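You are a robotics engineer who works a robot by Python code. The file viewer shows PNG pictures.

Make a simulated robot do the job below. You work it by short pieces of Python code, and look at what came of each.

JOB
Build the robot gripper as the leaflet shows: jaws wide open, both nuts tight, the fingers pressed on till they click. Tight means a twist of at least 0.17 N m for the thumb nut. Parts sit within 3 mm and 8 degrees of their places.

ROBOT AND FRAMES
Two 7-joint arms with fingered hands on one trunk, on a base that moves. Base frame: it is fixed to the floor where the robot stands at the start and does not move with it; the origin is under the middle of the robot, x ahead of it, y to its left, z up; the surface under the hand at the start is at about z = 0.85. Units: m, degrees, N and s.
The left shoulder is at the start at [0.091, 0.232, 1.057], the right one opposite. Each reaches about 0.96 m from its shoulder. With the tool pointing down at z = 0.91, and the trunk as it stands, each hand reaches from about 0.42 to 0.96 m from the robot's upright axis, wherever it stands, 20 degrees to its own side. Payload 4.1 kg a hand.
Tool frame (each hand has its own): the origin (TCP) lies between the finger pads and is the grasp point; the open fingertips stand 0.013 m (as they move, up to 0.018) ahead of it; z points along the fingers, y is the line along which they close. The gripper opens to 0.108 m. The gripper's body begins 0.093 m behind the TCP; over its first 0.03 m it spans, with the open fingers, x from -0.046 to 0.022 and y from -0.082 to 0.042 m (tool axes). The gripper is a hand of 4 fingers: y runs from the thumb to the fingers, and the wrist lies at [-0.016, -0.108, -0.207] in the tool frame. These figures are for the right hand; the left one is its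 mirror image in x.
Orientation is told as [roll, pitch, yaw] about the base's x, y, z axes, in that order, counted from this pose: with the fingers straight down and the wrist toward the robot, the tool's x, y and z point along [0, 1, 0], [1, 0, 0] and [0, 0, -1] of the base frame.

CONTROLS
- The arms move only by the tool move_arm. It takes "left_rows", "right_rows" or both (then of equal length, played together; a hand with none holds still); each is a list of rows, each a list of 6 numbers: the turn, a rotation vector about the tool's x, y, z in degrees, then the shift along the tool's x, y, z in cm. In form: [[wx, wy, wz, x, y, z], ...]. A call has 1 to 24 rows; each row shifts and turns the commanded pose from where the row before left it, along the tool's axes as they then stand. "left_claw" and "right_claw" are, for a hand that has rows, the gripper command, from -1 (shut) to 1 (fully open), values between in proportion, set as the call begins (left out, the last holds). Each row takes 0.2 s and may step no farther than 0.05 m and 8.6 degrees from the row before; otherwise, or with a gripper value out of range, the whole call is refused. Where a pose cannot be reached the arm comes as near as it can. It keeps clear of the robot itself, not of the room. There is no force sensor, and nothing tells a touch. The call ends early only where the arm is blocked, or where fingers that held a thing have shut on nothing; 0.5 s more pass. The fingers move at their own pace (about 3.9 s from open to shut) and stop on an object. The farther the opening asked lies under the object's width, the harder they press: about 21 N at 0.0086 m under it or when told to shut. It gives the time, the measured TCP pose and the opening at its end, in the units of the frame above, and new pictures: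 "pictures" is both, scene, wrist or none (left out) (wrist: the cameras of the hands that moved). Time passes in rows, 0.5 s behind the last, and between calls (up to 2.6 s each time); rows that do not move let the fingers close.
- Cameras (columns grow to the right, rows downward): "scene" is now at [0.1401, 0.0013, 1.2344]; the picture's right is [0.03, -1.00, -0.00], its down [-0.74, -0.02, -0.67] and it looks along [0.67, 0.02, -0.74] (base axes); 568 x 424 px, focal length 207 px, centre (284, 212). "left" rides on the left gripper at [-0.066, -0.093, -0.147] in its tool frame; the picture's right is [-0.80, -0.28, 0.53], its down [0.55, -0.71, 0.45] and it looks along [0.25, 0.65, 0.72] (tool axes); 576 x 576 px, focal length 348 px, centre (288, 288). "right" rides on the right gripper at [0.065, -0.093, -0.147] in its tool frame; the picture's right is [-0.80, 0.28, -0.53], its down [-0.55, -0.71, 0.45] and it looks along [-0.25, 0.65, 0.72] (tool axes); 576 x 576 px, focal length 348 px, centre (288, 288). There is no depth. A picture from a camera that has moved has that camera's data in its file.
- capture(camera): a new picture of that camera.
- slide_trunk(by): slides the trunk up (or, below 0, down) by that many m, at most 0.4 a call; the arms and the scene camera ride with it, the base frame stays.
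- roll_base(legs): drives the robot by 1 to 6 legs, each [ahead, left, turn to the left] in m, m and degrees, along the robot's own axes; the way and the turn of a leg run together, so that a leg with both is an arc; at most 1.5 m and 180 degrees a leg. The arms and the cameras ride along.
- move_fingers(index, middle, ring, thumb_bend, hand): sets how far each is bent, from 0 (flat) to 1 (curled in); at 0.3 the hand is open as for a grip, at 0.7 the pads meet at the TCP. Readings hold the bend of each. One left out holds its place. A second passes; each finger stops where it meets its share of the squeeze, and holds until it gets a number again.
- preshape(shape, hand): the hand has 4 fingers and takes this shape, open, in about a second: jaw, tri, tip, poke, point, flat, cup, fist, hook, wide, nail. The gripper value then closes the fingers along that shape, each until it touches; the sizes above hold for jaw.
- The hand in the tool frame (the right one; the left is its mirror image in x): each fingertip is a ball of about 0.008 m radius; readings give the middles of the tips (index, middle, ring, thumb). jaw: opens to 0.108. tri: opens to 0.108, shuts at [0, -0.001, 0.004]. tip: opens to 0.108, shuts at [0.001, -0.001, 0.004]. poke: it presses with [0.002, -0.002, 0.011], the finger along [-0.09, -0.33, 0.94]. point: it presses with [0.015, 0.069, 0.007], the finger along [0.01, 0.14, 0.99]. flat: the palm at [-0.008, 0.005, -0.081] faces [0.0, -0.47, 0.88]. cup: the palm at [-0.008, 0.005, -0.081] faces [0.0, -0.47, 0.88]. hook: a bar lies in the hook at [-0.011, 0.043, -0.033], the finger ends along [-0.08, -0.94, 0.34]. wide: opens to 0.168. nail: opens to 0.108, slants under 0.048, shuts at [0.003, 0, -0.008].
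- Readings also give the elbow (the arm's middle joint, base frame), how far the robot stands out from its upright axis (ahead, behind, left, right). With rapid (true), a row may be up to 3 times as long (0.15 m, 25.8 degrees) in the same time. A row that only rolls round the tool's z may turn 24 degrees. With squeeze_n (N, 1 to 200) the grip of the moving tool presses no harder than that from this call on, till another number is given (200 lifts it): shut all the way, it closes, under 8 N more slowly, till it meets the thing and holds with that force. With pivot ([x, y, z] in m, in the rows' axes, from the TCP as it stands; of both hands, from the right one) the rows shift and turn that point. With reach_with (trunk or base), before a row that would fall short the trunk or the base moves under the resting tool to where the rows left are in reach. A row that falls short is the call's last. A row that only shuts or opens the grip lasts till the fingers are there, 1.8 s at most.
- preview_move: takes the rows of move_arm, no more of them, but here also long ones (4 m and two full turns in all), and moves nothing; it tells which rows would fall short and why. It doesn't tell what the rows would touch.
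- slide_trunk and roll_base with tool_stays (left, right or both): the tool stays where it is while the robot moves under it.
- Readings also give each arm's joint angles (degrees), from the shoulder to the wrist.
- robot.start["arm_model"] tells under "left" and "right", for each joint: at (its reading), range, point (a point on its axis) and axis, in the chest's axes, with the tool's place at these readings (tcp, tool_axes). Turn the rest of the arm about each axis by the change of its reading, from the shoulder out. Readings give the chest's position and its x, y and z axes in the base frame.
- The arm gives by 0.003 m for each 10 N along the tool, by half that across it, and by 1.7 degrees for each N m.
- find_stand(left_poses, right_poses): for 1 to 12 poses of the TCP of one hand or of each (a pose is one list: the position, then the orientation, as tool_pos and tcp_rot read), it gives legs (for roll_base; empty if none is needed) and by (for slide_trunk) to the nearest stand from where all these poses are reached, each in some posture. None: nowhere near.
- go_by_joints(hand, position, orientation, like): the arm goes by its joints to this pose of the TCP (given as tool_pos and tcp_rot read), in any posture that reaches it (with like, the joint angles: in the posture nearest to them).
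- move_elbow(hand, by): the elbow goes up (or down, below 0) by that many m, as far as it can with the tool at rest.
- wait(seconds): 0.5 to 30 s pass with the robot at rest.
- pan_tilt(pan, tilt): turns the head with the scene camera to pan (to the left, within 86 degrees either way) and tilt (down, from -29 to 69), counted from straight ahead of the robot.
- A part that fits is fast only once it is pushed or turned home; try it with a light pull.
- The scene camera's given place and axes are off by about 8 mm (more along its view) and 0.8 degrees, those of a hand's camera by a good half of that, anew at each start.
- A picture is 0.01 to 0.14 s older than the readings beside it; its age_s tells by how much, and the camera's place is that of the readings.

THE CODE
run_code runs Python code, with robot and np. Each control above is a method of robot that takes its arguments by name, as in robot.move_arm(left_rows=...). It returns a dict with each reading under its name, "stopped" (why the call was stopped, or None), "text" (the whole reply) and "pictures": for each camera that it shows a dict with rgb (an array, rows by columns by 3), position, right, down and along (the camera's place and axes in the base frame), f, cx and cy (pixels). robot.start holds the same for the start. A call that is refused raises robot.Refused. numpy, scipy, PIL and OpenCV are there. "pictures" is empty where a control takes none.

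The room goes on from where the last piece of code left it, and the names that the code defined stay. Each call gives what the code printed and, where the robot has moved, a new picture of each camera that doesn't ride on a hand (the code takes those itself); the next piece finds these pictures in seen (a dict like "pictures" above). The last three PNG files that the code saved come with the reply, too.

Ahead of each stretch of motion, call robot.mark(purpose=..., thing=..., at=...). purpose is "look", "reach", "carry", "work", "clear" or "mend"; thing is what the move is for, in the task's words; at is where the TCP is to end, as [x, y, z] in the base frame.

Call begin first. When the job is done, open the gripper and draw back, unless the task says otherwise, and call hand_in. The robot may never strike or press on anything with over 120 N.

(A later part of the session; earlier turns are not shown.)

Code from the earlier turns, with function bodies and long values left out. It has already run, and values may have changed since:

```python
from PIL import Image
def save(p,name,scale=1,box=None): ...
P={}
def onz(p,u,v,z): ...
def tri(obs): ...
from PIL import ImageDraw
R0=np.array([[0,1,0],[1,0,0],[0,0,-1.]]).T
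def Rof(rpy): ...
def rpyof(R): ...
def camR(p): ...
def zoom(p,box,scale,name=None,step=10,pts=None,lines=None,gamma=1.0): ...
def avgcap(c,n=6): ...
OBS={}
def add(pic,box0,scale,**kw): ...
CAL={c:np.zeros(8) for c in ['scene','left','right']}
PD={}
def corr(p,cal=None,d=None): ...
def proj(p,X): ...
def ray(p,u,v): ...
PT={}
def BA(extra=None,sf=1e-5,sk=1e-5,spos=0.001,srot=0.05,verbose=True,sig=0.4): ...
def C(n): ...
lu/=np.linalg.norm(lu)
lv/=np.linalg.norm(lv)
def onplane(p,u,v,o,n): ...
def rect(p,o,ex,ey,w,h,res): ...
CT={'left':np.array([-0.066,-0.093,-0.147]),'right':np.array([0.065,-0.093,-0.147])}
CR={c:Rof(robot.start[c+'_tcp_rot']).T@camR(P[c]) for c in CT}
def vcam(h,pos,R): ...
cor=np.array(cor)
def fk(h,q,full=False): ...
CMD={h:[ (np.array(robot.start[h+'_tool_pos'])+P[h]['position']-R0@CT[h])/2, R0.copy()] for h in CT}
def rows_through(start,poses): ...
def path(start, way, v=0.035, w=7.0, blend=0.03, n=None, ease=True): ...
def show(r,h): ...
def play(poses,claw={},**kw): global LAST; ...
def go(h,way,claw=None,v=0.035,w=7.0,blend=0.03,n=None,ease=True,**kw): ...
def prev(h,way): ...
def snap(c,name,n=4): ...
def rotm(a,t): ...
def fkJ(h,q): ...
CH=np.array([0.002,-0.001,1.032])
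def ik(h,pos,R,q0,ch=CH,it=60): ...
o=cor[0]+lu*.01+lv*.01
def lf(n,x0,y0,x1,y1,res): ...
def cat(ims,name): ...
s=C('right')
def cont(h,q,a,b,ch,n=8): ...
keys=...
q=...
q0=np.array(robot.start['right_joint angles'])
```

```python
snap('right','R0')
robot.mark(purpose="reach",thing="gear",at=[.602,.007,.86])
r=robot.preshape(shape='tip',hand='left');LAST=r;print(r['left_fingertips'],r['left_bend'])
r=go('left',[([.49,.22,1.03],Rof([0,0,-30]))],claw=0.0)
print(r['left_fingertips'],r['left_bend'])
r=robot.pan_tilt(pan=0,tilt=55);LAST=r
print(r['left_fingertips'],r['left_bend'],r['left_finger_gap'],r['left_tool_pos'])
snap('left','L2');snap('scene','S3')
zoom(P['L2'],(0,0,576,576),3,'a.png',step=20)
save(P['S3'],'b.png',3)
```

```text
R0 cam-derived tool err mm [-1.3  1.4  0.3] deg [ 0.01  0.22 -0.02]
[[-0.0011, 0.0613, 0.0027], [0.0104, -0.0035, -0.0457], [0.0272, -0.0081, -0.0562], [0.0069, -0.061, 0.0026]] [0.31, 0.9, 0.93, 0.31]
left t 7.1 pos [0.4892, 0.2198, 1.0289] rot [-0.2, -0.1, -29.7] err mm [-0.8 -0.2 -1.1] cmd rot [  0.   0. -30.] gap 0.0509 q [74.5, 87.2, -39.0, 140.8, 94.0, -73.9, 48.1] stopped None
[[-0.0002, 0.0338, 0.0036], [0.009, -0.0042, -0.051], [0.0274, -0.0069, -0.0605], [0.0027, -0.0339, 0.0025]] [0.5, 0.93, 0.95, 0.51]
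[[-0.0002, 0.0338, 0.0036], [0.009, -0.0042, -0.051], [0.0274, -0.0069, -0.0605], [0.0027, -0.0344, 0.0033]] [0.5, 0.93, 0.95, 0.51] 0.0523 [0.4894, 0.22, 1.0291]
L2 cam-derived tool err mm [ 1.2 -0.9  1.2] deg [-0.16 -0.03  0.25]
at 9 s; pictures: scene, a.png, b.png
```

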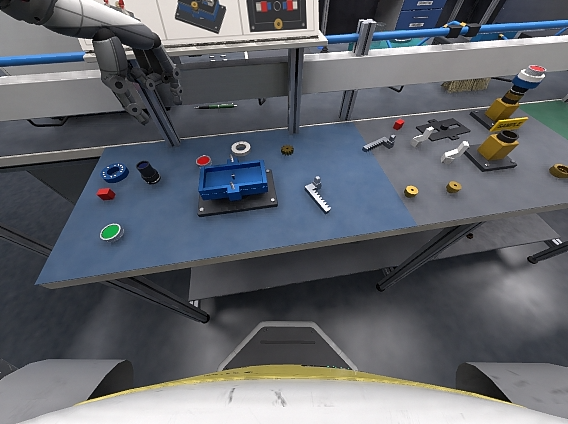

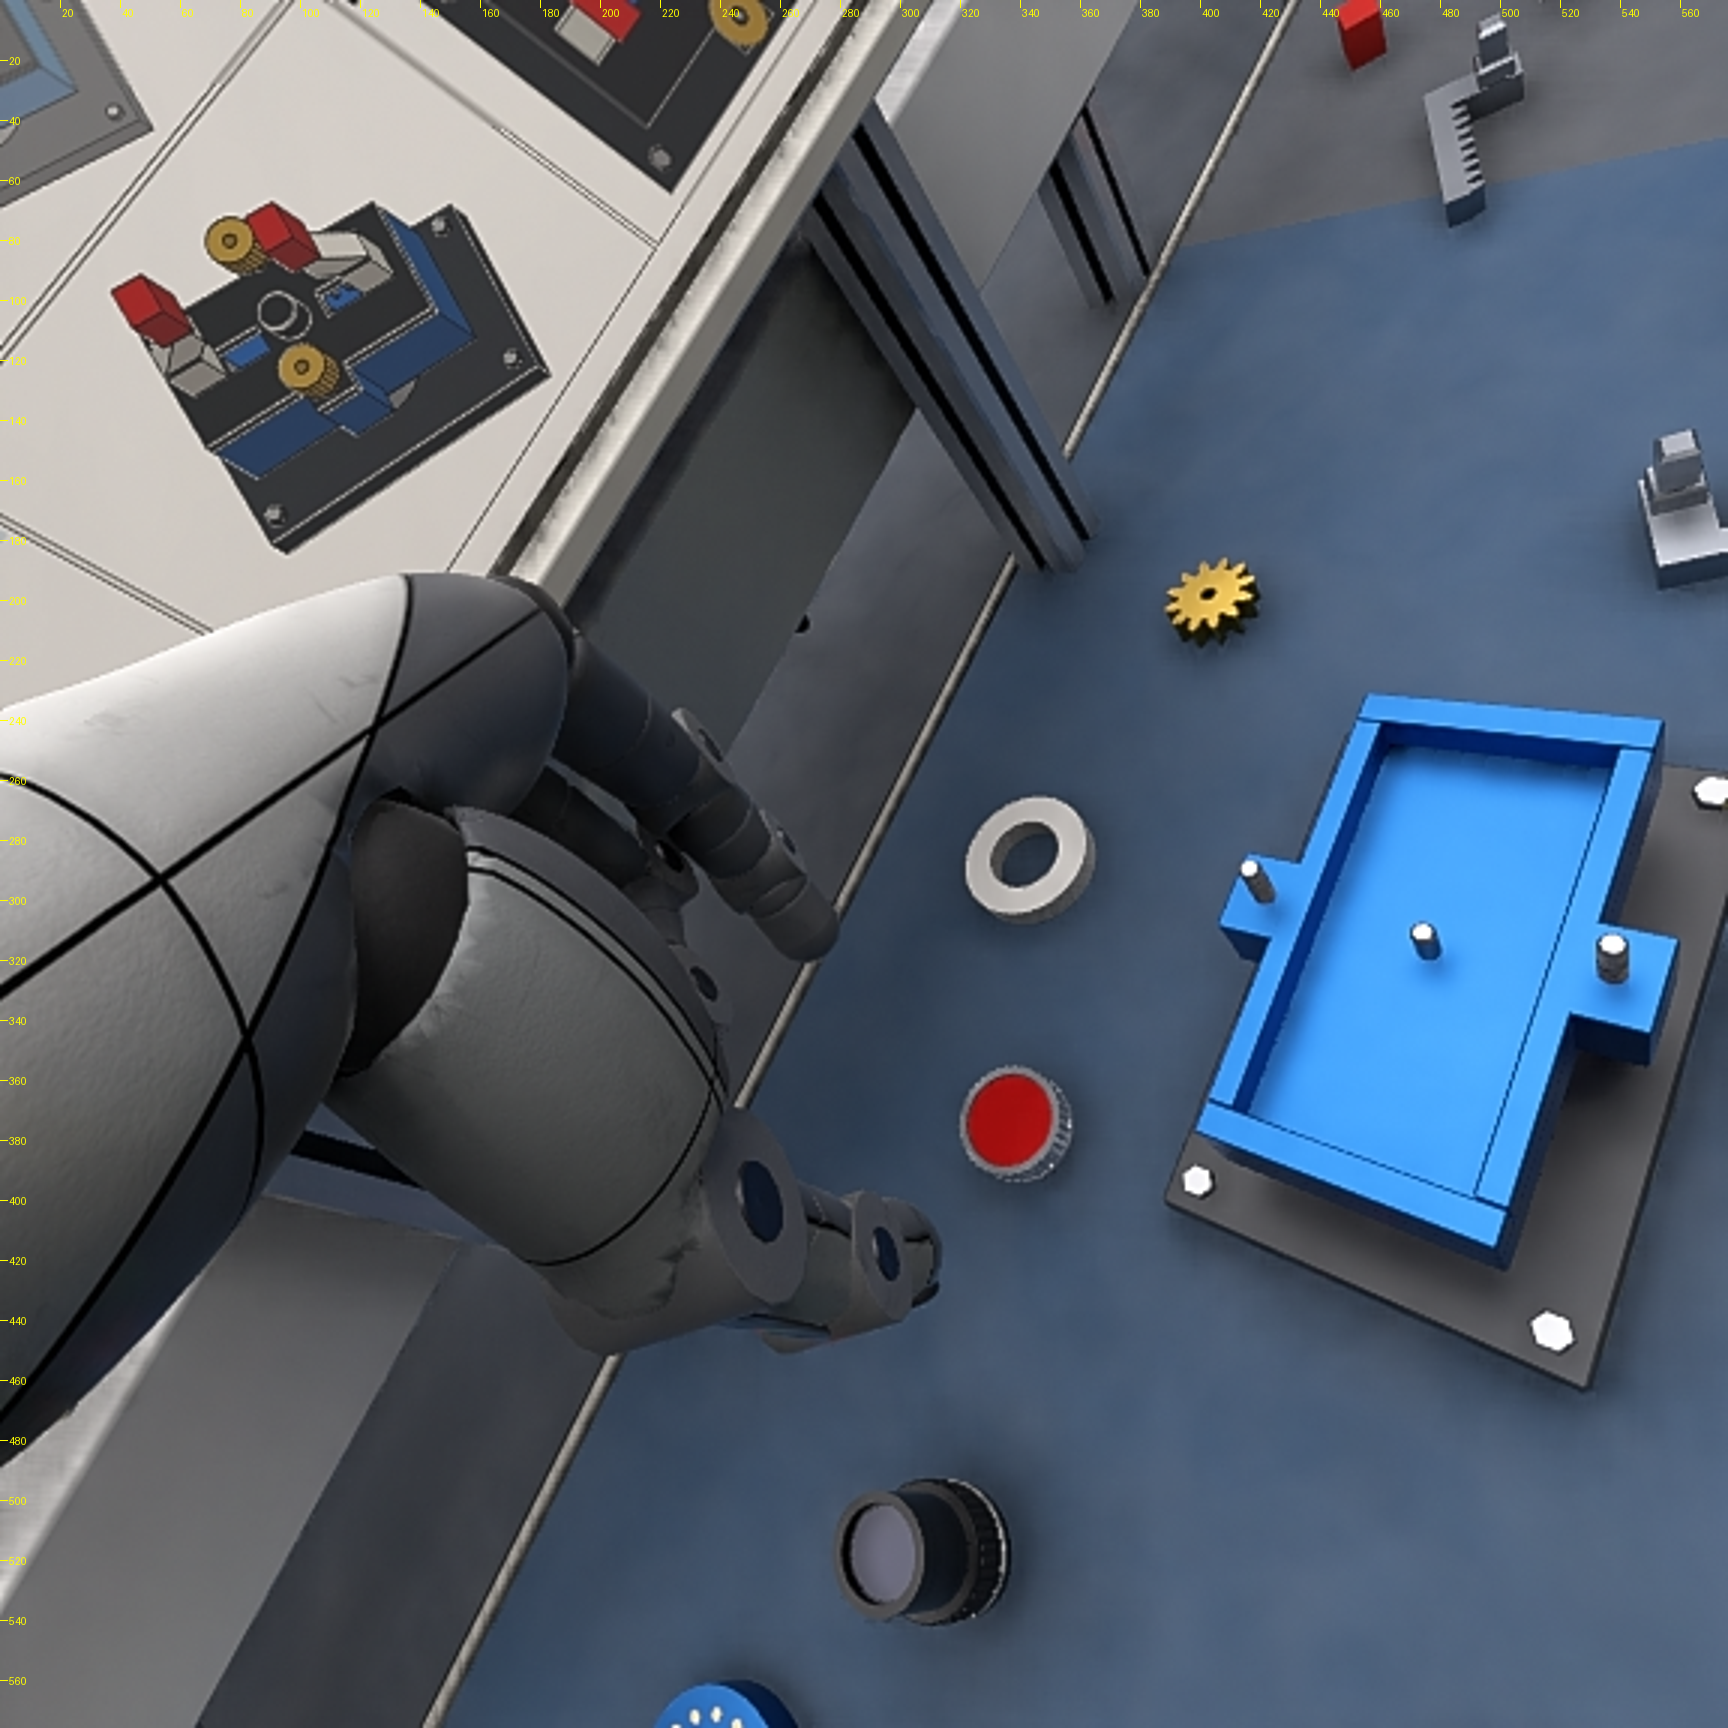

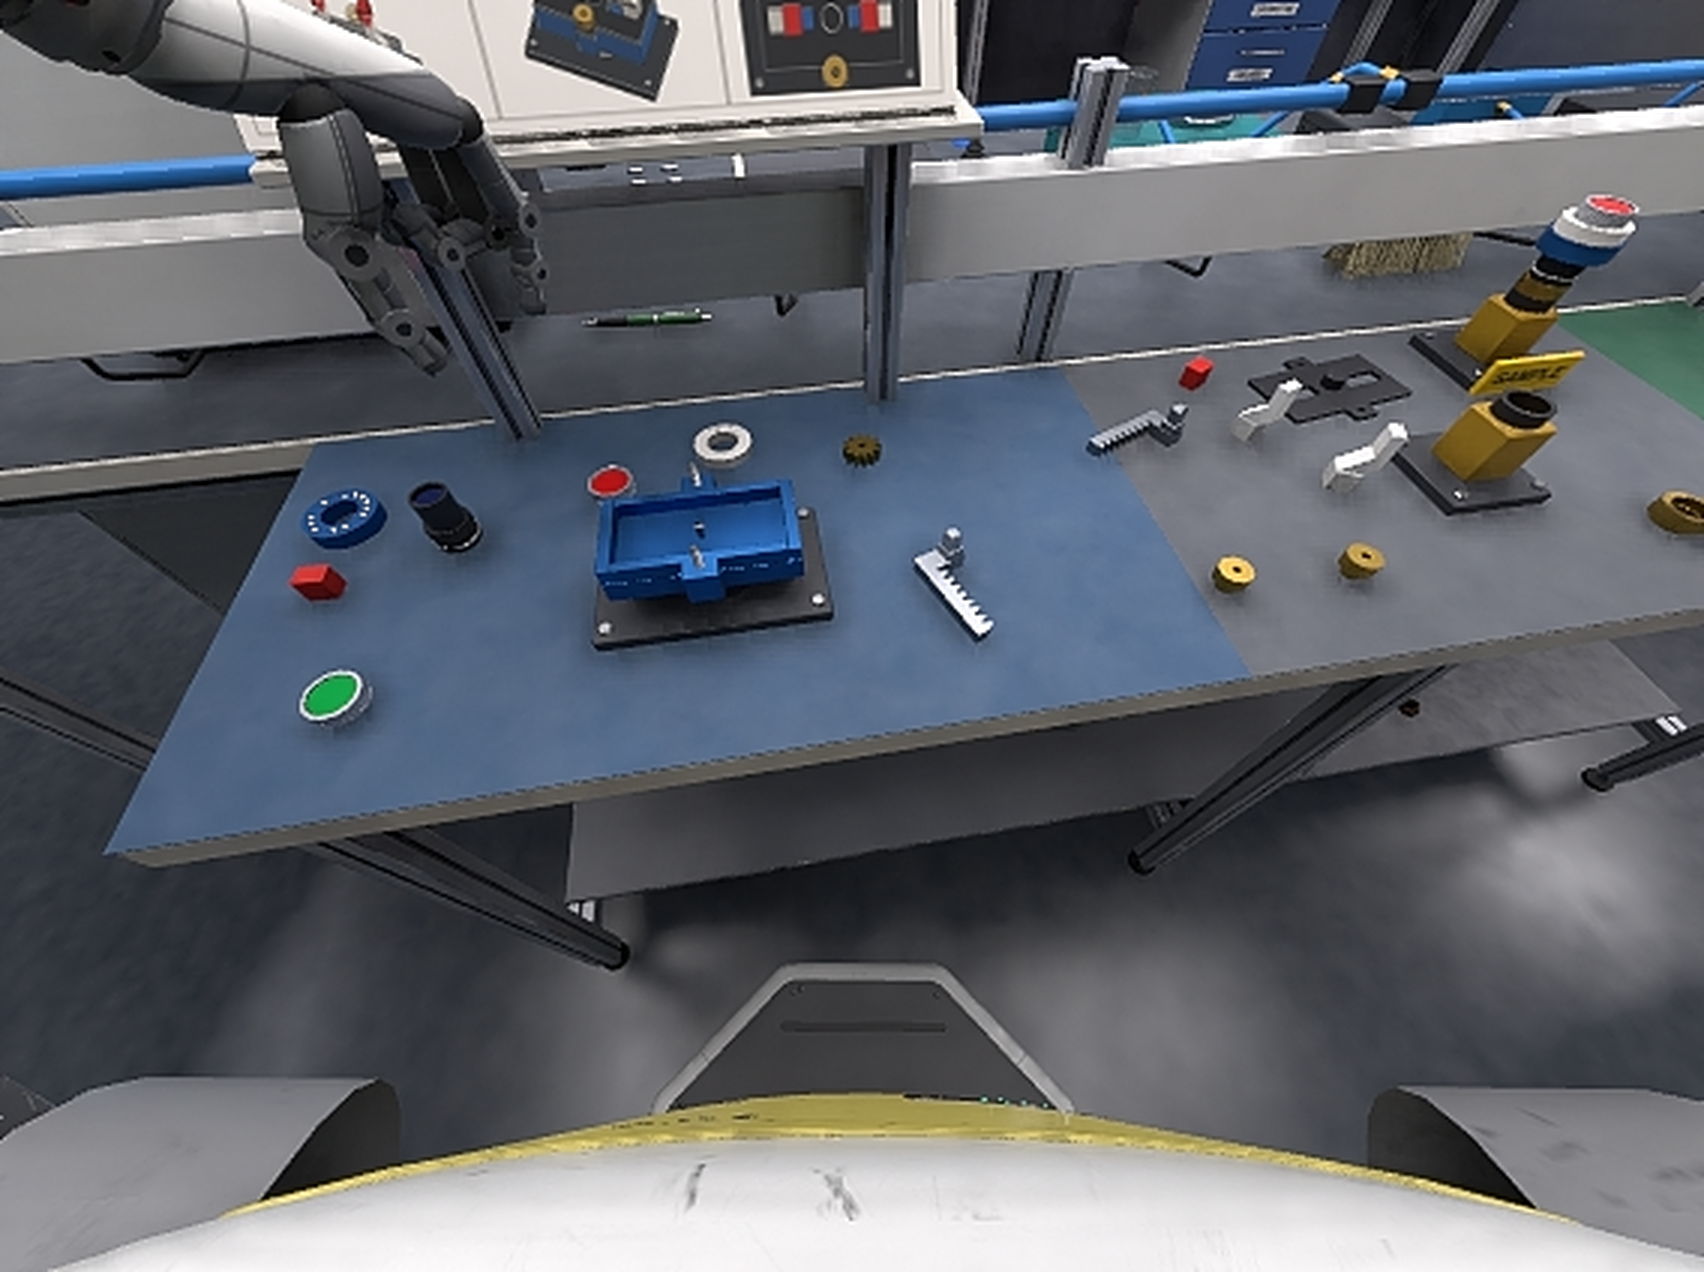

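```python
print(LAST['chest position'],LAST['trunk travel left (down, up)'])
robot.mark(purpose="reach",thing="rack",at=[.53,-.25,1.05])
r=robot.go_by_joints(hand='right',position=[.53,-.25,1.05],orientation=[0,0,40],like=[90,87,-60,130,100,-64,28]);LAST=r
CMD['right']=[np.array([.53,-.25,1.05]),Rof([0,0,40])]
show(r,'right');show(r,'left');print(r['chest position'],r['right_elbow'])
snap('right','R1')
zoom(P['R1'],(0,0,576,576),3,'a.png',step=20)
for w in [[([.472,-.061,.95],30),([.472,-.061,.875],30)],[([.446,.17,.97],100),([.446,.17,.92],100)],[([.46,.07,.97],10),([.46,.07,.92],10)],[([.446,-.27,.86],50)],[([.697,-.452,.86],18)]]:
    print(robot.preview_move(right_rows=rows_through(CMD['right'],[(np.array(a),Rof([0,0,b])) for a,b in w]))['text'].split('\n')[0])
```

```text
[0.0034, 0.0004, 1.0332] [-0.54, 0.4]
right t 13.8 pos [0.5294, -0.2498, 1.0503] rot [0.2, 0.0, 40.1] err mm [-0.6  0.2  0.3] cmd rot [ 0.  0. 40.] gap 0.108 q [87.8, 90.8, -55.9, 128.7, 105.2, -65.4, 24.1] stopped None
left t 13.8 pos [0.4893, 0.2203, 1.0291] rot [-0.2, 0.0, -29.7] err mm [-0.7  0.3 -0.9] cmd rot [  0.   0. -30.] gap 0.0523 q [74.8, 87.2, -38.9, 140.7, 94.3, -74.1, 48.0] stopped None
[0.0039, 0.0003, 1.0328] [0.2228, -0.5725, 1.1705]
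R1 cam-derived tool err mm [0.5 0.2 2.1] deg [0.21 0.02 0.05]
every row is in reach
every row is in reach
every row is in reach
right hand would fall short: row 1 (row 1: joint 4 at its end (1 is at the shoulder); short by 0.038 m and 2.0 degrees; another posture of the arm reaches the last pose; with reach_with the robot looks for a place from which the rows are in reach)
every row is in reach
at 14 s; pictures: scene, a.png
```

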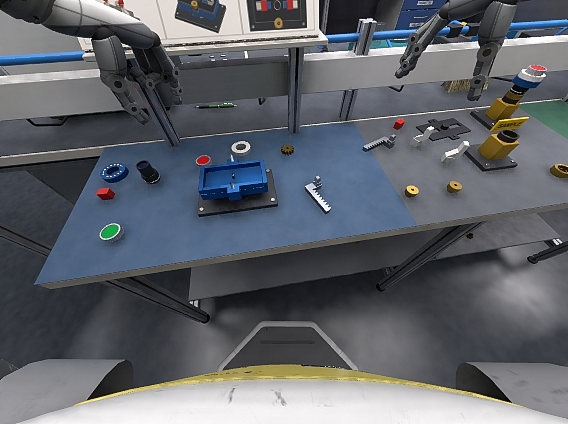

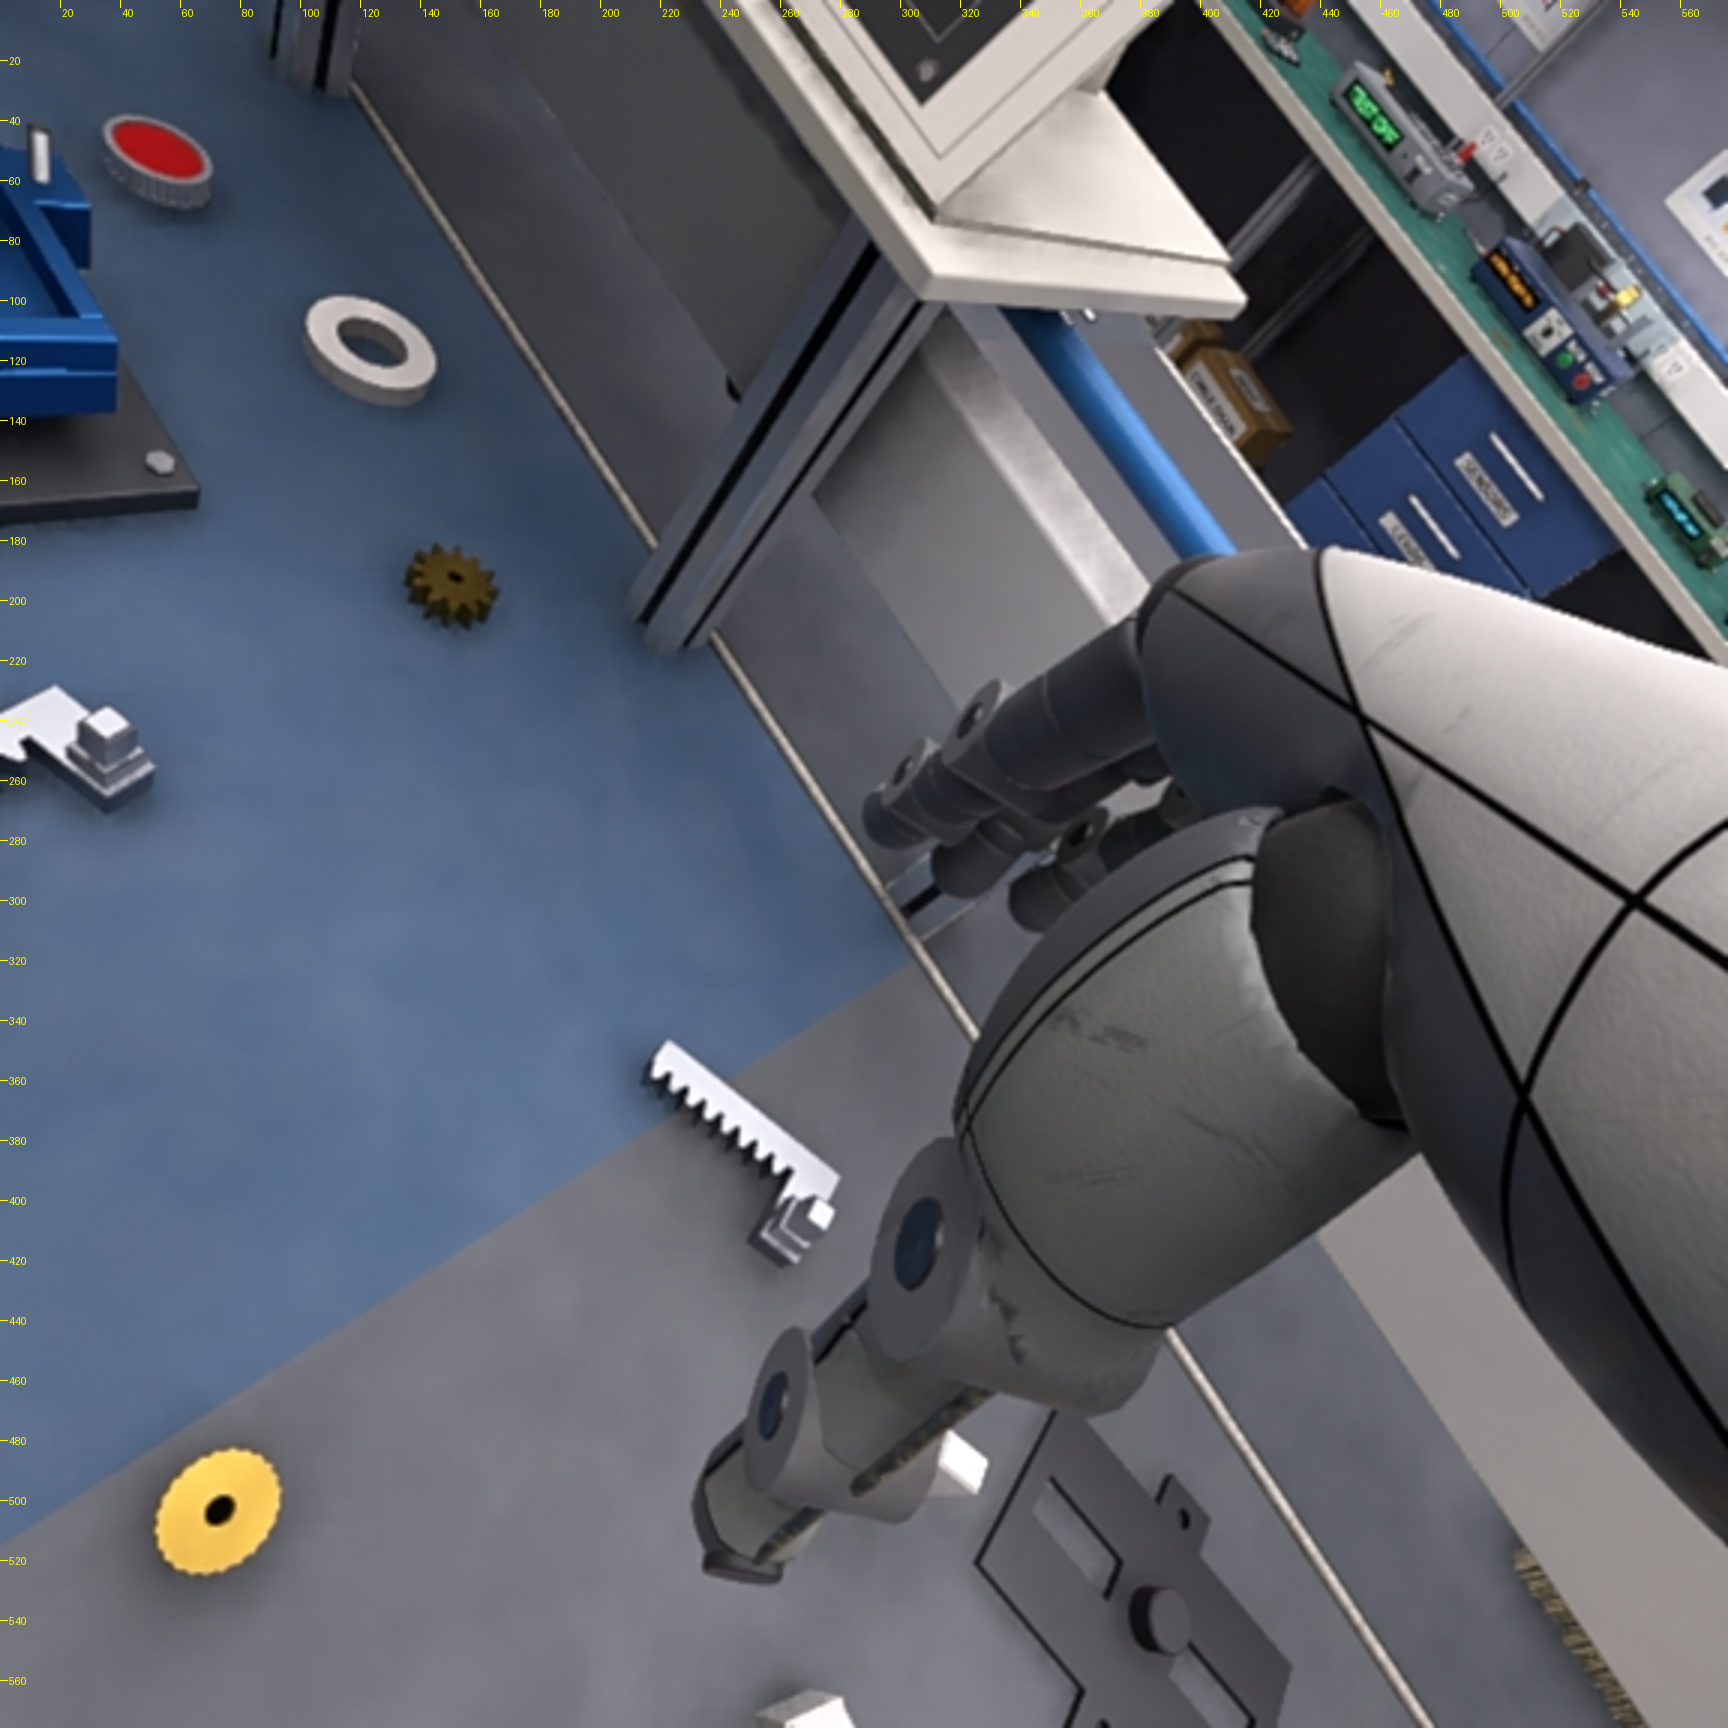

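```python
add('L2',(0,0),3,gear=(1208,594),ring=(1025,854),redcap=(1009,1120),bNR=(1711,793),bFL=(1197,1181),bNL=(1552,1331),studF=(1249,869),pin=(1421,933),studN=(1612,945),hFR=(1369,694),hNR=(1663,721),hNL=(1496,1246),hFL=(1197,1130),r1top=(1678,444),r2top=(1492,24),lfBL=(672,192),lfN2=(736,15))
add('R1',(0,0),3,gear=(455,577),ring=(371,342),redcap=(158,150),bFR=(160,461),studF=(37,129),hFR=(116,337),r1top=(106,721),r2top=(821,1214),nutA=(220,1510),cFL=(978,1562),lfBR=(921,104),f1top=(962,1463),gdisp=(1372,116),bdisp=(1680,513),ledge=(933,276))
add('S3',(0,0),3,gear=(862,446),ring=(722,440),redcap=(610,481),bNR=(818,599),bNL=(604,628),bFR=(804,513),nutA=(1235,570),nutB=(1364,557),green=(331,695),r1top=(953,533))
add('scene',(90,160),6,r1top=(1395,306))
add('L1',(0,0),2,redcap=(1057,1049),ring=(1124,903),lfTL=(1043,392),lfBL=(1127,502),lfN1=(1136,361))
OBS[('left','ledge')]=(485.5,170);OBS[('leaf','ledge')]=(377.4,309.4);OBS[('scene','ledge')]=(332.6,90.4)
print(onz(C('R1'),978/3,1562/3,.852),onz(C('R1'),1184/3,1519/3,.852))
OBS[('R1','cNL')]=OBS.pop(('R1','cFL'));add('R1',(0,0),3,chF=(1184,1519),cFR=(1292,1667))
BA(spos=.001,srot=.12)
def tipcirc(p,h,pose,tips,r=.008):
    out=[]
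    for t in tips:
        X=pose[0]+pose[1]@np.array(t);d=X-p['position'];d/=np.linalg.norm(d);a=np.cross(d,[0,0,1.]);a/=np.linalg.norm(a);b=np.cross(d,a)
        th=np.linspace(0,2*np.pi,40);out.append(proj(p,X+r*(np.outer(np.cos(th),a)+np.outer(np.sin(th),b))))
    return out
ims=[]
for n,h,tips,box in [('left','left',robot.start['left_fingertips'],(180,220,340,520)),('L2','left',P['L2']['rd']['left_fingertips'],(180,220,340,520)),('R1','right',robot.start['right_fingertips'],(210,240,370,540))]:
    v=vcam(h,[0,0,0],R0);ims.append(zoom(P[n],box,4,lines=tipcirc(v,h,(np.zeros(3),R0),tips),gamma=.6,step=20))
cat(ims,'a.png')
```

```text
[ 0.64   -0.4021  0.852 ] [ 0.7335 -0.4429  0.852 ]
cost 5899.7926146392665 156
scene [-0.34 -0.39 -0.5 ] [-12.8  -6.   18.8] [0. 0.] sd [0.19 0.16 0.15] [2.6 2.  2.3] [0. 0.]
left [0.62 0.14 0.14] [ 4.  11.  -1.5] [ 0. -0.] sd [0.19 0.18 0.16] [2.1 2.2 2.1] [0. 0.]
right [-0.44  0.86 -1.19] [-13.1 -11.3   8.1] [-0. -0.] sd [0.32 0.33 0.4 ] [3.8 2.7 2.7] [0. 0.]
L1 [ 0.06  0.05 -0.12] [-0.9 -0.   0.5]
L2 [ 0.12 -0.14  0.02] [-0.1 -1.2 -0.3]
R1 [ 0.05 -1.98 -1.36] [-8.1  2.5 -7.1]
S3 [-0.06 -0.16 -0.17] [0.1 0.5 1.7]
leaf [-0.04  0.05  0.21] [ 3.6  0.6 -5.1]
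left [-0.19 -0.05  0.07] [-0.3  1.5 -0.8]
right [0.12 0.63 1.9 ] [ 1.4 -8.1  4.5]
scene [-0.07  0.09  0.03] [ 0.5 -0.4  2.5]
gear [0.5983 0.0082 0.8607] [2.3 2.4 2.6] res [0.7, 0.3, 0.6, 0.2, 1.6, 0.8]
ring [0.6069 0.1315 0.8571] [2.4 2.3 2.7] res [0.9, 0.8, 1.0, 0.3, 2.2, 0.4, 0.3]
redcap [0.5514 0.2179 0.8583] [2.3 2.3 2.7] res [1.0, 0.9, 0.9, 0.3, 2.7, 0.7, 0.4]
bNR [0.4241 0.041  0.8602] [2.  2.4 2.6] res [1.0, 0.4, 0.2, 0.7]
bFR [0.5121 0.055  0.8619] [2.1 2.4 2.6] res [0.5, 0.7, 0.9, 0.6]
bNL [0.3995 0.1875 0.8591] [2.  2.3 2.8] res [0.8, 0.4, 0.7]
studF [0.4943 0.1279 0.921 ] [2.  2.3 2.4] res [0.8, 0.7, 0.6, 0.9]
pin [0.4552 0.1215 0.904 ] [2.  2.3 2.5] res [0.3, 0.1, 0.1]
studN [0.4155 0.1156 0.9225] [1.9 2.3 2.6] res [0.5, 0.2]
hFR [0.499  0.0611 0.9066] [2.  2.3 2.4] res [0.8, 0.5, 0.4, 0.3]
hNR [0.4325 0.0501 0.9046] [1.9 2.4 2.4] res [0.5, 0.9, 1.0]
hNL [0.4104 0.1815 0.9041] [2.  2.3 2.7] res [0.4, 0.1]
hFL [0.4775 0.1925 0.9051] [2.1 2.3 2.5] res [0.6, 0.2, 0.1]
green [0.3302 0.3307 0.8837] [15.  26.4 28.2] res [0.3, 0.3]
nutA [ 0.443  -0.2582  0.8762] [2.1 3.  2.8] res [1.2, 0.4, 0.8]
nutB [ 0.4606 -0.3682  0.8668] [2.3 3.5 3.1] res [1.6, 1.9, 1.5]
cFL [ 0.703  -0.3697  0.8572] [2.9 3.5 3.3] res [0.3, 0.3, 0.4]
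cFR [ 0.7393 -0.4968  0.8702] [3.7 4.3 4. ] res [3.9, 3.8, 1.5]
cNR [ 0.6882 -0.5205  0.8575] [3.2 4.3 3.8] res [1.2, 0.6]
cNL [ 0.6409 -0.3955  0.853 ] [2.8 3.6 3.3] res [0.7, 1.3, 0.9]
xNL [ 0.5353 -0.4808  0.8636] [2.5 4.  3.3] res [0.4, 0.3]
xNR [ 0.5497 -0.5508  0.8638] [2.6 4.5 3.5] res [0.2, 0.1]
redR [ 0.7011 -0.3159  0.8749] [2.9 3.3 3.1] res [0.6, 0.5, 0.2]
f1top [ 0.6153 -0.3492  0.9042] [2.6 3.3 3.1] res [1.4, 1.2, 1.5]
f2top [ 0.5583 -0.4102  0.9059] [2.5 3.6 3.1] res [0.5, 0.3]
r2top [ 0.6178 -0.2671  0.8833] [2.5 3.1 2.8] res [0.6, 1.9, 0.4, 0.9]
bFL [0.4878 0.2017 0.8601] [2.2 2.3 2.8] res [0.0, 0.0]
chF [ 0.7259 -0.4317  0.8672] [3.4 3.9 3.8] res [1.8, 2.7, 2.2]
lfTL [0.6586 0.0832 1.1489] [2.3 2.4 2.3] res [0.5, 0.9, 0.9, 0.5]
lfTR [ 0.6718 -0.0183  1.1516] [2.8 2.5 2.4] res [0.6, 0.1, 0.1]
lfBR [ 0.6384 -0.0235  1.0949] [2.3 2.5 2.3] res [0.6, 0.9, 0.8, 1.0]
lfBL [0.6255 0.0773 1.0912] [2.2 2.3 2.2] res [0.7, 0.3, 0.5, 0.6, 1.0]
lfN1 [0.6611 0.0314 1.1425] [2.4 2.4 2.3] res [0.5, 0.4, 0.2, 0.3]
lfN2 [0.6387 0.0274 1.0998] [2.3 2.4 2.2] res [0.5, 1.0, 0.4, 0.7]
lf6 [0.6754 0.0163 1.1673] [2.9 2.4 2.4] res [0.6, 0.1, 0.3]
post [ 0.7469 -0.1644  1.0807] [2.9 2.8 2.5] res [1.0, 0.9, 0.5, 1.1]
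gdisp [ 2.8599 -0.6281  0.9122] [120.4  16.8  21.3] res [4.4, 2.0, 4.6, 298.0]
bdisp [274811.8128 -76815.7993 -46226.3931] [0. 0. 0.] res [2.2, 47.2, 189.6]
r1top [ 0.4699 -0.0563  0.8812] [2.  2.5 2.5] res [0.6, 0.3, 1.2, 1.3]
ledge [ 0.6319 -0.0638  1.0776] [2.3 2.5 2.3] res [1.1, 1.0, 0.4, 1.6]
at 14 s; pictures: a.png
```

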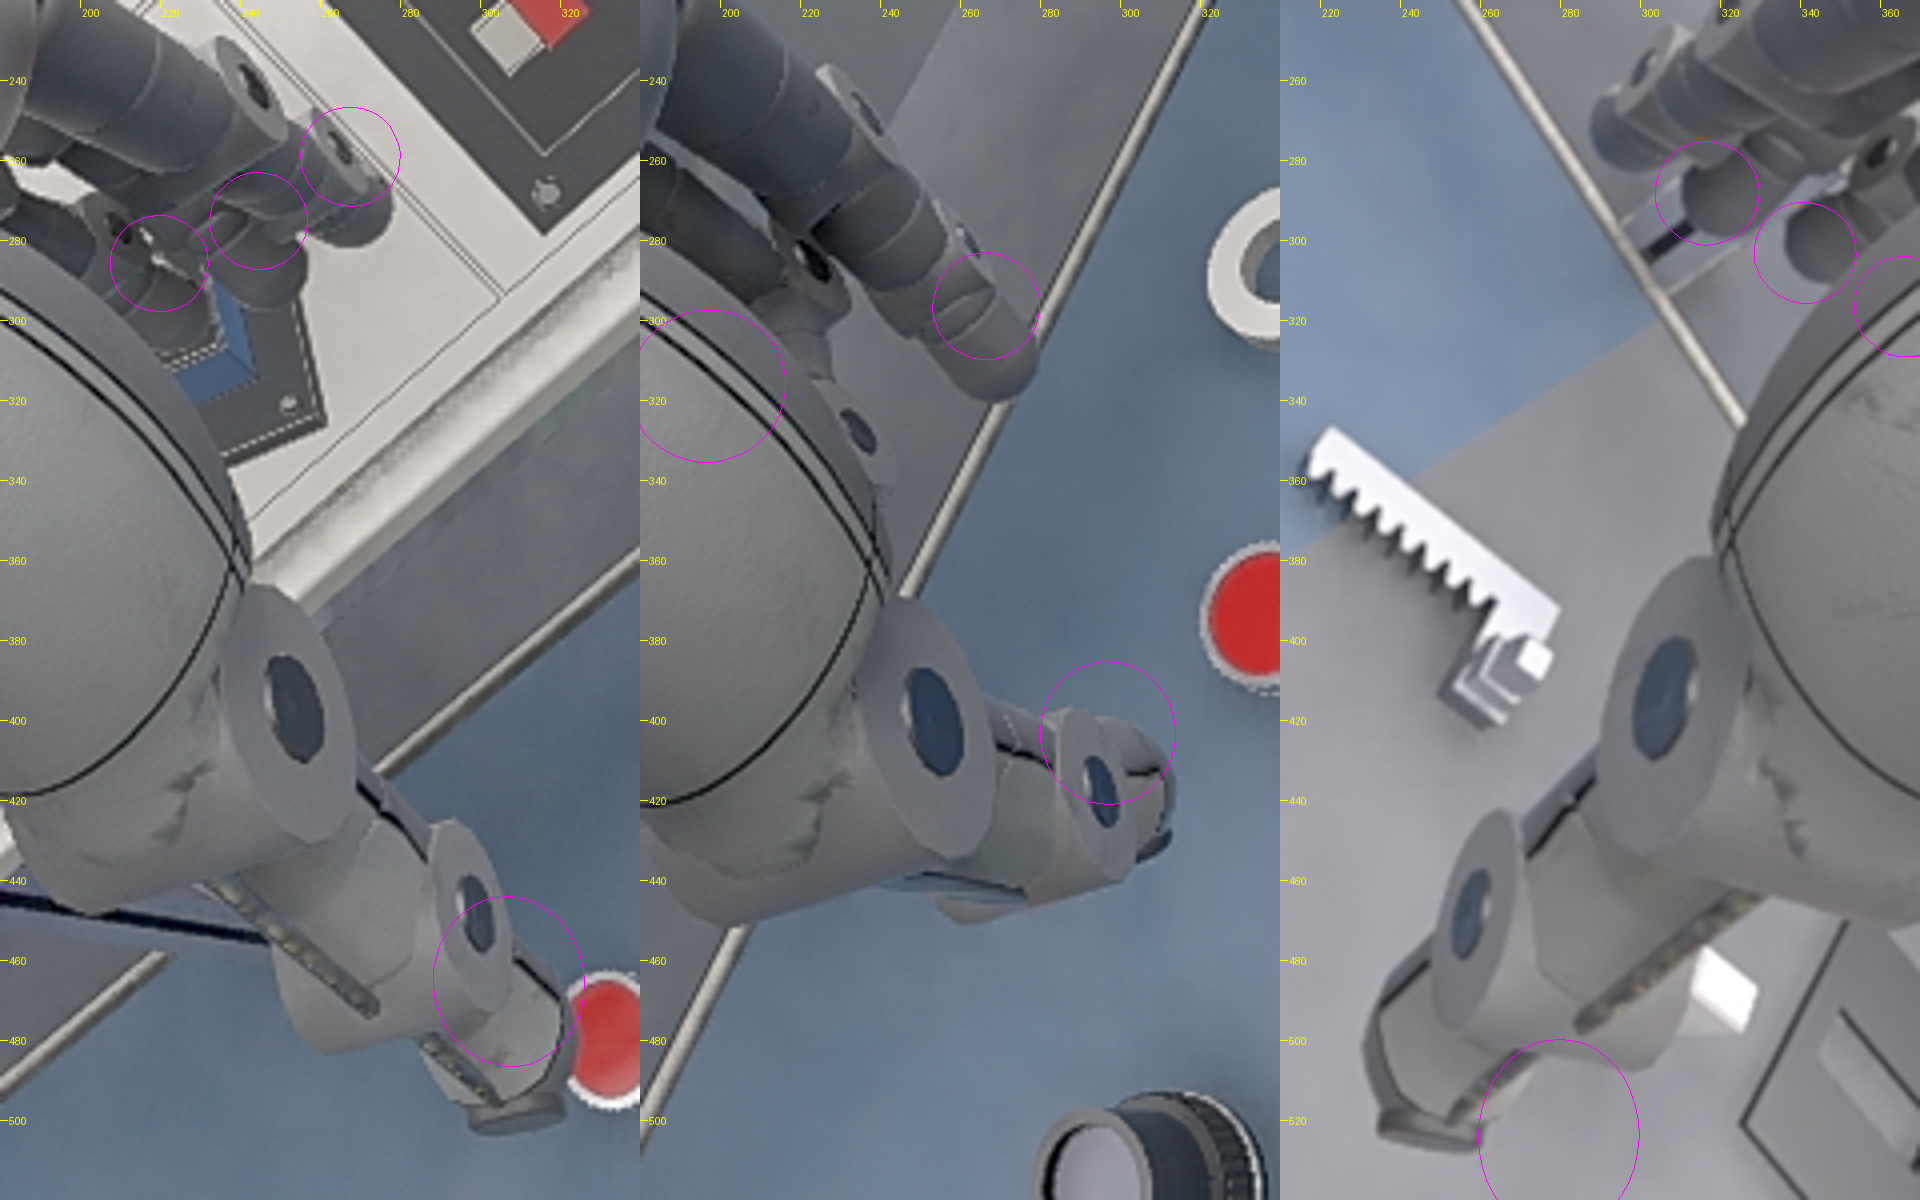

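```python
for k in [('R1','gdisp'),('R1','bdisp')]: OBS.pop(k)
PT.clear();PD.clear()
for c in CAL: CAL[c]=np.zeros(8)
TIPS=[('left',[-.009,.061,.0043],(267.5,270.5),1.5),('left',[.0101,.062,.0042],(245.5,286.5),1.5),('left',[.028,.0623,0],(221,296),1.5),('left',[.007,-.061,.0025],(305,478),4),('left',[-.0005,.0338,.0036],(267,308),1.5),
('right',[.009,.061,.0043],(298,272),1.5),('right',[-.0103,.062,.0042],(321,288),1.5),('right',[-.0283,.0623,0],(347,299.5),1.5),('right',[-.007,-.061,.0025],(249,502),4)]
def tcam(h,cal):
    Rc=CR[h];return corr(dict(position=CT[h],right=Rc[:,0],down=Rc[:,1],along=Rc[:,2],f=348.1,cx=288,cy=288,cam=h),cal)
def extra(X,cal,pd):
    r=[]
    tc={h:tcam(h,cal[h]) for h in CT}
    for h,t,uv,s in TIPS: r+=list((proj(tc[h],t)-uv)/s)
    for grp in [['bNR','bFR','bNL','bFL'],['hFR','hNR','hNL','hFL'],['studF','studN'],['nutA','nutB'],['cFL','cFR','cNR','cNL','chF'],['f1top','f2top'],['r1top','r2top'],['xNL','xNR']]:
        z=np.array([X[k][2] for k in grp if k in X]);r+=list((z-z.mean())/.0003)
    return r
BA(extra,spos=.001,srot=.12)
```

```text
cost 51.94699993087783 193
scene [ 0.12 -0.56 -0.21] [-5.8 -4.2 13.9] [0. 0.] sd [0.15 0.14 0.12] [1.4 1.2 1.3] [0. 0.]
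left [-0.29  0.15 -0.03] [ 4.1  0.2 -7.2] [0. 0.] sd [0.14 0.15 0.12] [0.7 0.7 1.3] [0. 0.]
right [ 0.02  0.21 -0.33] [1.5 0.1 8.6] [-0. -0.] sd [0.16 0.18 0.13] [0.8 0.8 1.4] [0. 0.]
L1 [ 0.07 -0.02  0.01] [0.6 0.3 0.2]
L2 [-0.02  0.04  0.03] [-0.2 -0.  -0.3]
R1 [-0.08  0.03 -0.02] [ 0.1 -0.2 -1.1]
S3 [-0.08 -0.02  0.02] [0.  0.  0.5]
leaf [0.04 0.03 0.09] [ 0.6  0.  -0.4]
left [-0.02 -0.01 -0.  ] [-0.6 -0.3  0.9]
right [ 0.03 -0.02  0.01] [-0.6  0.   0.1]
scene [-0.01 -0.   -0.03] [0.  0.1 0.1]
gear [0.5991 0.0025 0.8612] [1.4 0.8 1.6] res [0.1, 0.1, 0.3, 0.2, 0.1, 0.3]
ring [0.6058 0.1274 0.8596] [1.5 0.9 1.6] res [0.1, 0.4, 0.0, 0.1, 0.2, 0.5, 0.3]
redcap [0.5481 0.2142 0.8637] [1.4 0.9 1.7] res [0.1, 0.1, 0.0, 0.1, 0.2, 0.1, 0.2]
bNR [0.4218 0.0344 0.8645] [1.1 0.9 1.6] res [0.2, 0.4, 0.5, 0.2]
bFR [0.5105 0.0494 0.8646] [1.3 0.8 1.6] res [0.2, 0.1, 0.1, 0.3]
bNL [0.3959 0.182  0.8646] [1.2 1.  1.6] res [0.2, 0.2, 0.3]
studF [0.4927 0.1227 0.926 ] [1.2 0.8 1.4] res [0.5, 0.4, 0.3, 0.8]
pin [0.4532 0.1159 0.9086] [1.2 0.9 1.6] res [0.2, 0.2, 0.2]
studN [0.4137 0.1089 0.9262] [1.1 0.9 1.5] res [0.5, 0.1]
hFR [0.4983 0.0551 0.9097] [1.2 0.8 1.4] res [0.5, 0.4, 0.2, 0.5]
hNR [0.4308 0.0435 0.9095] [1.1 0.8 1.5] res [0.6, 0.5, 0.4]
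hNL [0.4075 0.1759 0.9096] [1.2 1.  1.5] res [0.2, 0.0]
hFL [0.4752 0.1879 0.9097] [1.3 0.9 1.5] res [0.6, 0.2, 0.2]
green [0.3483 0.3604 0.8515] [18.7 32.9 34.6] res [0.1, 0.1]
nutA [ 0.4477 -0.272   0.8685] [1.2 0.9 1.8] res [0.3, 0.1, 0.2]
nutB [ 0.4606 -0.3718  0.8686] [1.3 1.1 1.8] res [0.4, 0.1, 0.1]
cFL [ 0.7075 -0.38    0.8545] [1.8 1.4 1.9] res [0.2, 0.1, 0.2]
cFR [ 0.7522 -0.5088  0.8546] [2.1 1.9 1.9] res [0.7, 0.1, 0.3]
cNR [ 0.6863 -0.5306  0.8546] [1.9 1.8 1.9] res [0.3, 0.1]
cNL [ 0.6422 -0.4022  0.8544] [1.6 1.3 1.9] res [0.8, 0.5, 0.3]
xNL [ 0.5322 -0.4846  0.8648] [1.6 1.5 2.1] res [0.2, 0.1]
xNR [ 0.5442 -0.5539  0.8648] [1.7 1.8 2.1] res [0.3, 0.2]
redR [ 0.707  -0.3262  0.8722] [1.8 1.3 2. ] res [0.6, 0.1, 0.3]
f1top [ 0.6175 -0.3571  0.9063] [1.5 1.1 1.8] res [0.3, 0.4, 0.3]
f2top [ 0.5572 -0.4164  0.9063] [1.5 1.2 1.8] res [0.1, 0.1]
r2top [ 0.622  -0.2761  0.8825] [1.4 1.  1.6] res [0.3, 0.1, 0.3, 0.3]
bFL [0.4848 0.1976 0.8645] [1.3 1.  1.6] res [0.1, 0.1]
chF [ 0.7356 -0.4429  0.8546] [2.  1.6 1.9] res [0.2, 0.4, 0.1]
lfTL [0.665  0.0777 1.1531] [1.4 0.8 1.1] res [0.3, 0.4, 0.7, 0.3]
lfTR [ 0.6817 -0.0265  1.1541] [1.9 0.8 1.3] res [0.5, 0.2, 0.2]
lfBR [ 0.6487 -0.0325  1.0946] [1.3 0.7 1.2] res [0.2, 0.1, 0.3, 0.2]
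lfBL [0.63   0.0714 1.0948] [1.3 0.7 1.2] res [0.1, 0.5, 0.1, 0.0, 0.7]
lfN1 [0.6683 0.0247 1.1462] [1.5 0.8 1.2] res [0.2, 0.1, 0.3, 0.3]
lfN2 [0.6442 0.0206 1.1029] [1.3 0.7 1.2] res [0.1, 0.4, 0.0, 0.4]
lf6 [0.6851 0.0092 1.1706] [2.  0.8 1.3] res [0.3, 0.1, 0.1]
post [ 0.7592 -0.1759  1.0803] [1.6 0.9 1.3] res [0.2, 0.4, 0.2, 0.2]
gdisp [ 3.1928 -0.7704  0.8912] [58.7 14.7 10. ] res [0.2, 0.2, 0.1]
bdisp [ 3.1973 -1.2618  0.9021] [74.5 29.4 11.4] res [0.1, 0.1]
r1top [ 0.4702 -0.0645  0.8826] [1.1 0.8 1.5] res [0.1, 0.0, 0.2, 0.3]
ledge [ 0.6413 -0.0741  1.0772] [1.3 0.7 1.2] res [0.3, 0.1, 0.3, 1.2]
at 14 s; pictures: none, as the robot has not moved
```

```python
def frame(o,yaw): # X to the robot's right (for yaw 0), Y ahead
    a=np.radians(yaw);return np.array(o,float),np.array([[np.sin(a),np.cos(a),0],[-np.cos(a),np.sin(a),0],[0,0,1]])
def W(F,X): return F[0]+np.asarray(X,float)/1000@F[1].T
def Lc(F,X): return (np.asarray(X)-F[0])@F[1]*1000
def top(p,F,z,box,s=8,step=5,lines=None,gamma=1):
    x0,y0,x1,y1=box
    a=rect(p,W(F,[x0,y1,z]),F[1][:,0],-F[1][:,1],(x1-x0)/1000+1e-7,(y1-y0)/1000+1e-7,.001/s)
    if gamma!=1:a=(255*(a/255.)**gamma).astype(np.uint8)
    im=Image.fromarray(a);d=ImageDraw.Draw(im)
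    for x in range(int(np.ceil(x0/step))*step,int(x1),step):
        d.text(((x-x0)*s+2,2),str(x),fill=(255,255,0))
        for y in range(int(np.ceil(y0/step))*step,int(y1),step):
            d.ellipse([(x-x0)*s-1,(y1-y)*s-1,(x-x0)*s+1,(y1-y)*s+1],fill=(255,0,0))
    for y in range(int(np.ceil(y0/step))*step,int(y1),step): d.text((2,(y1-y)*s-5),str(y),fill=(255,255,0))
    for ln in lines or []: d.line([((q[0]-x0)*s,(y1-q[1])*s) for q in ln],fill=(255,0,255))
    return im
H=frame([.4532,.1158,.9096],9.95)
top(C('L2'),H,0,(-75,-58,75,58),10).save('a.png')
G=frame(PT['gear'],0)
cat([top(C(n),G,0,(-25,-25,25,25),12,gamma=.7) for n in ['left','L2','R1']],'b.png')
K2=frame([.622,-.2761,.8612],31)
im=Image.new('RGB',(1320,1100))
im.paste(top(C('R1'),K2,0,(-90,-15,20,35),11),(0,0));im.paste(top(C('right'),K2,0,(-90,-15,20,35),11),(0,550));im.save('c.png')
```

```text
at 14 s; pictures: a.png, b.png, c.png
```

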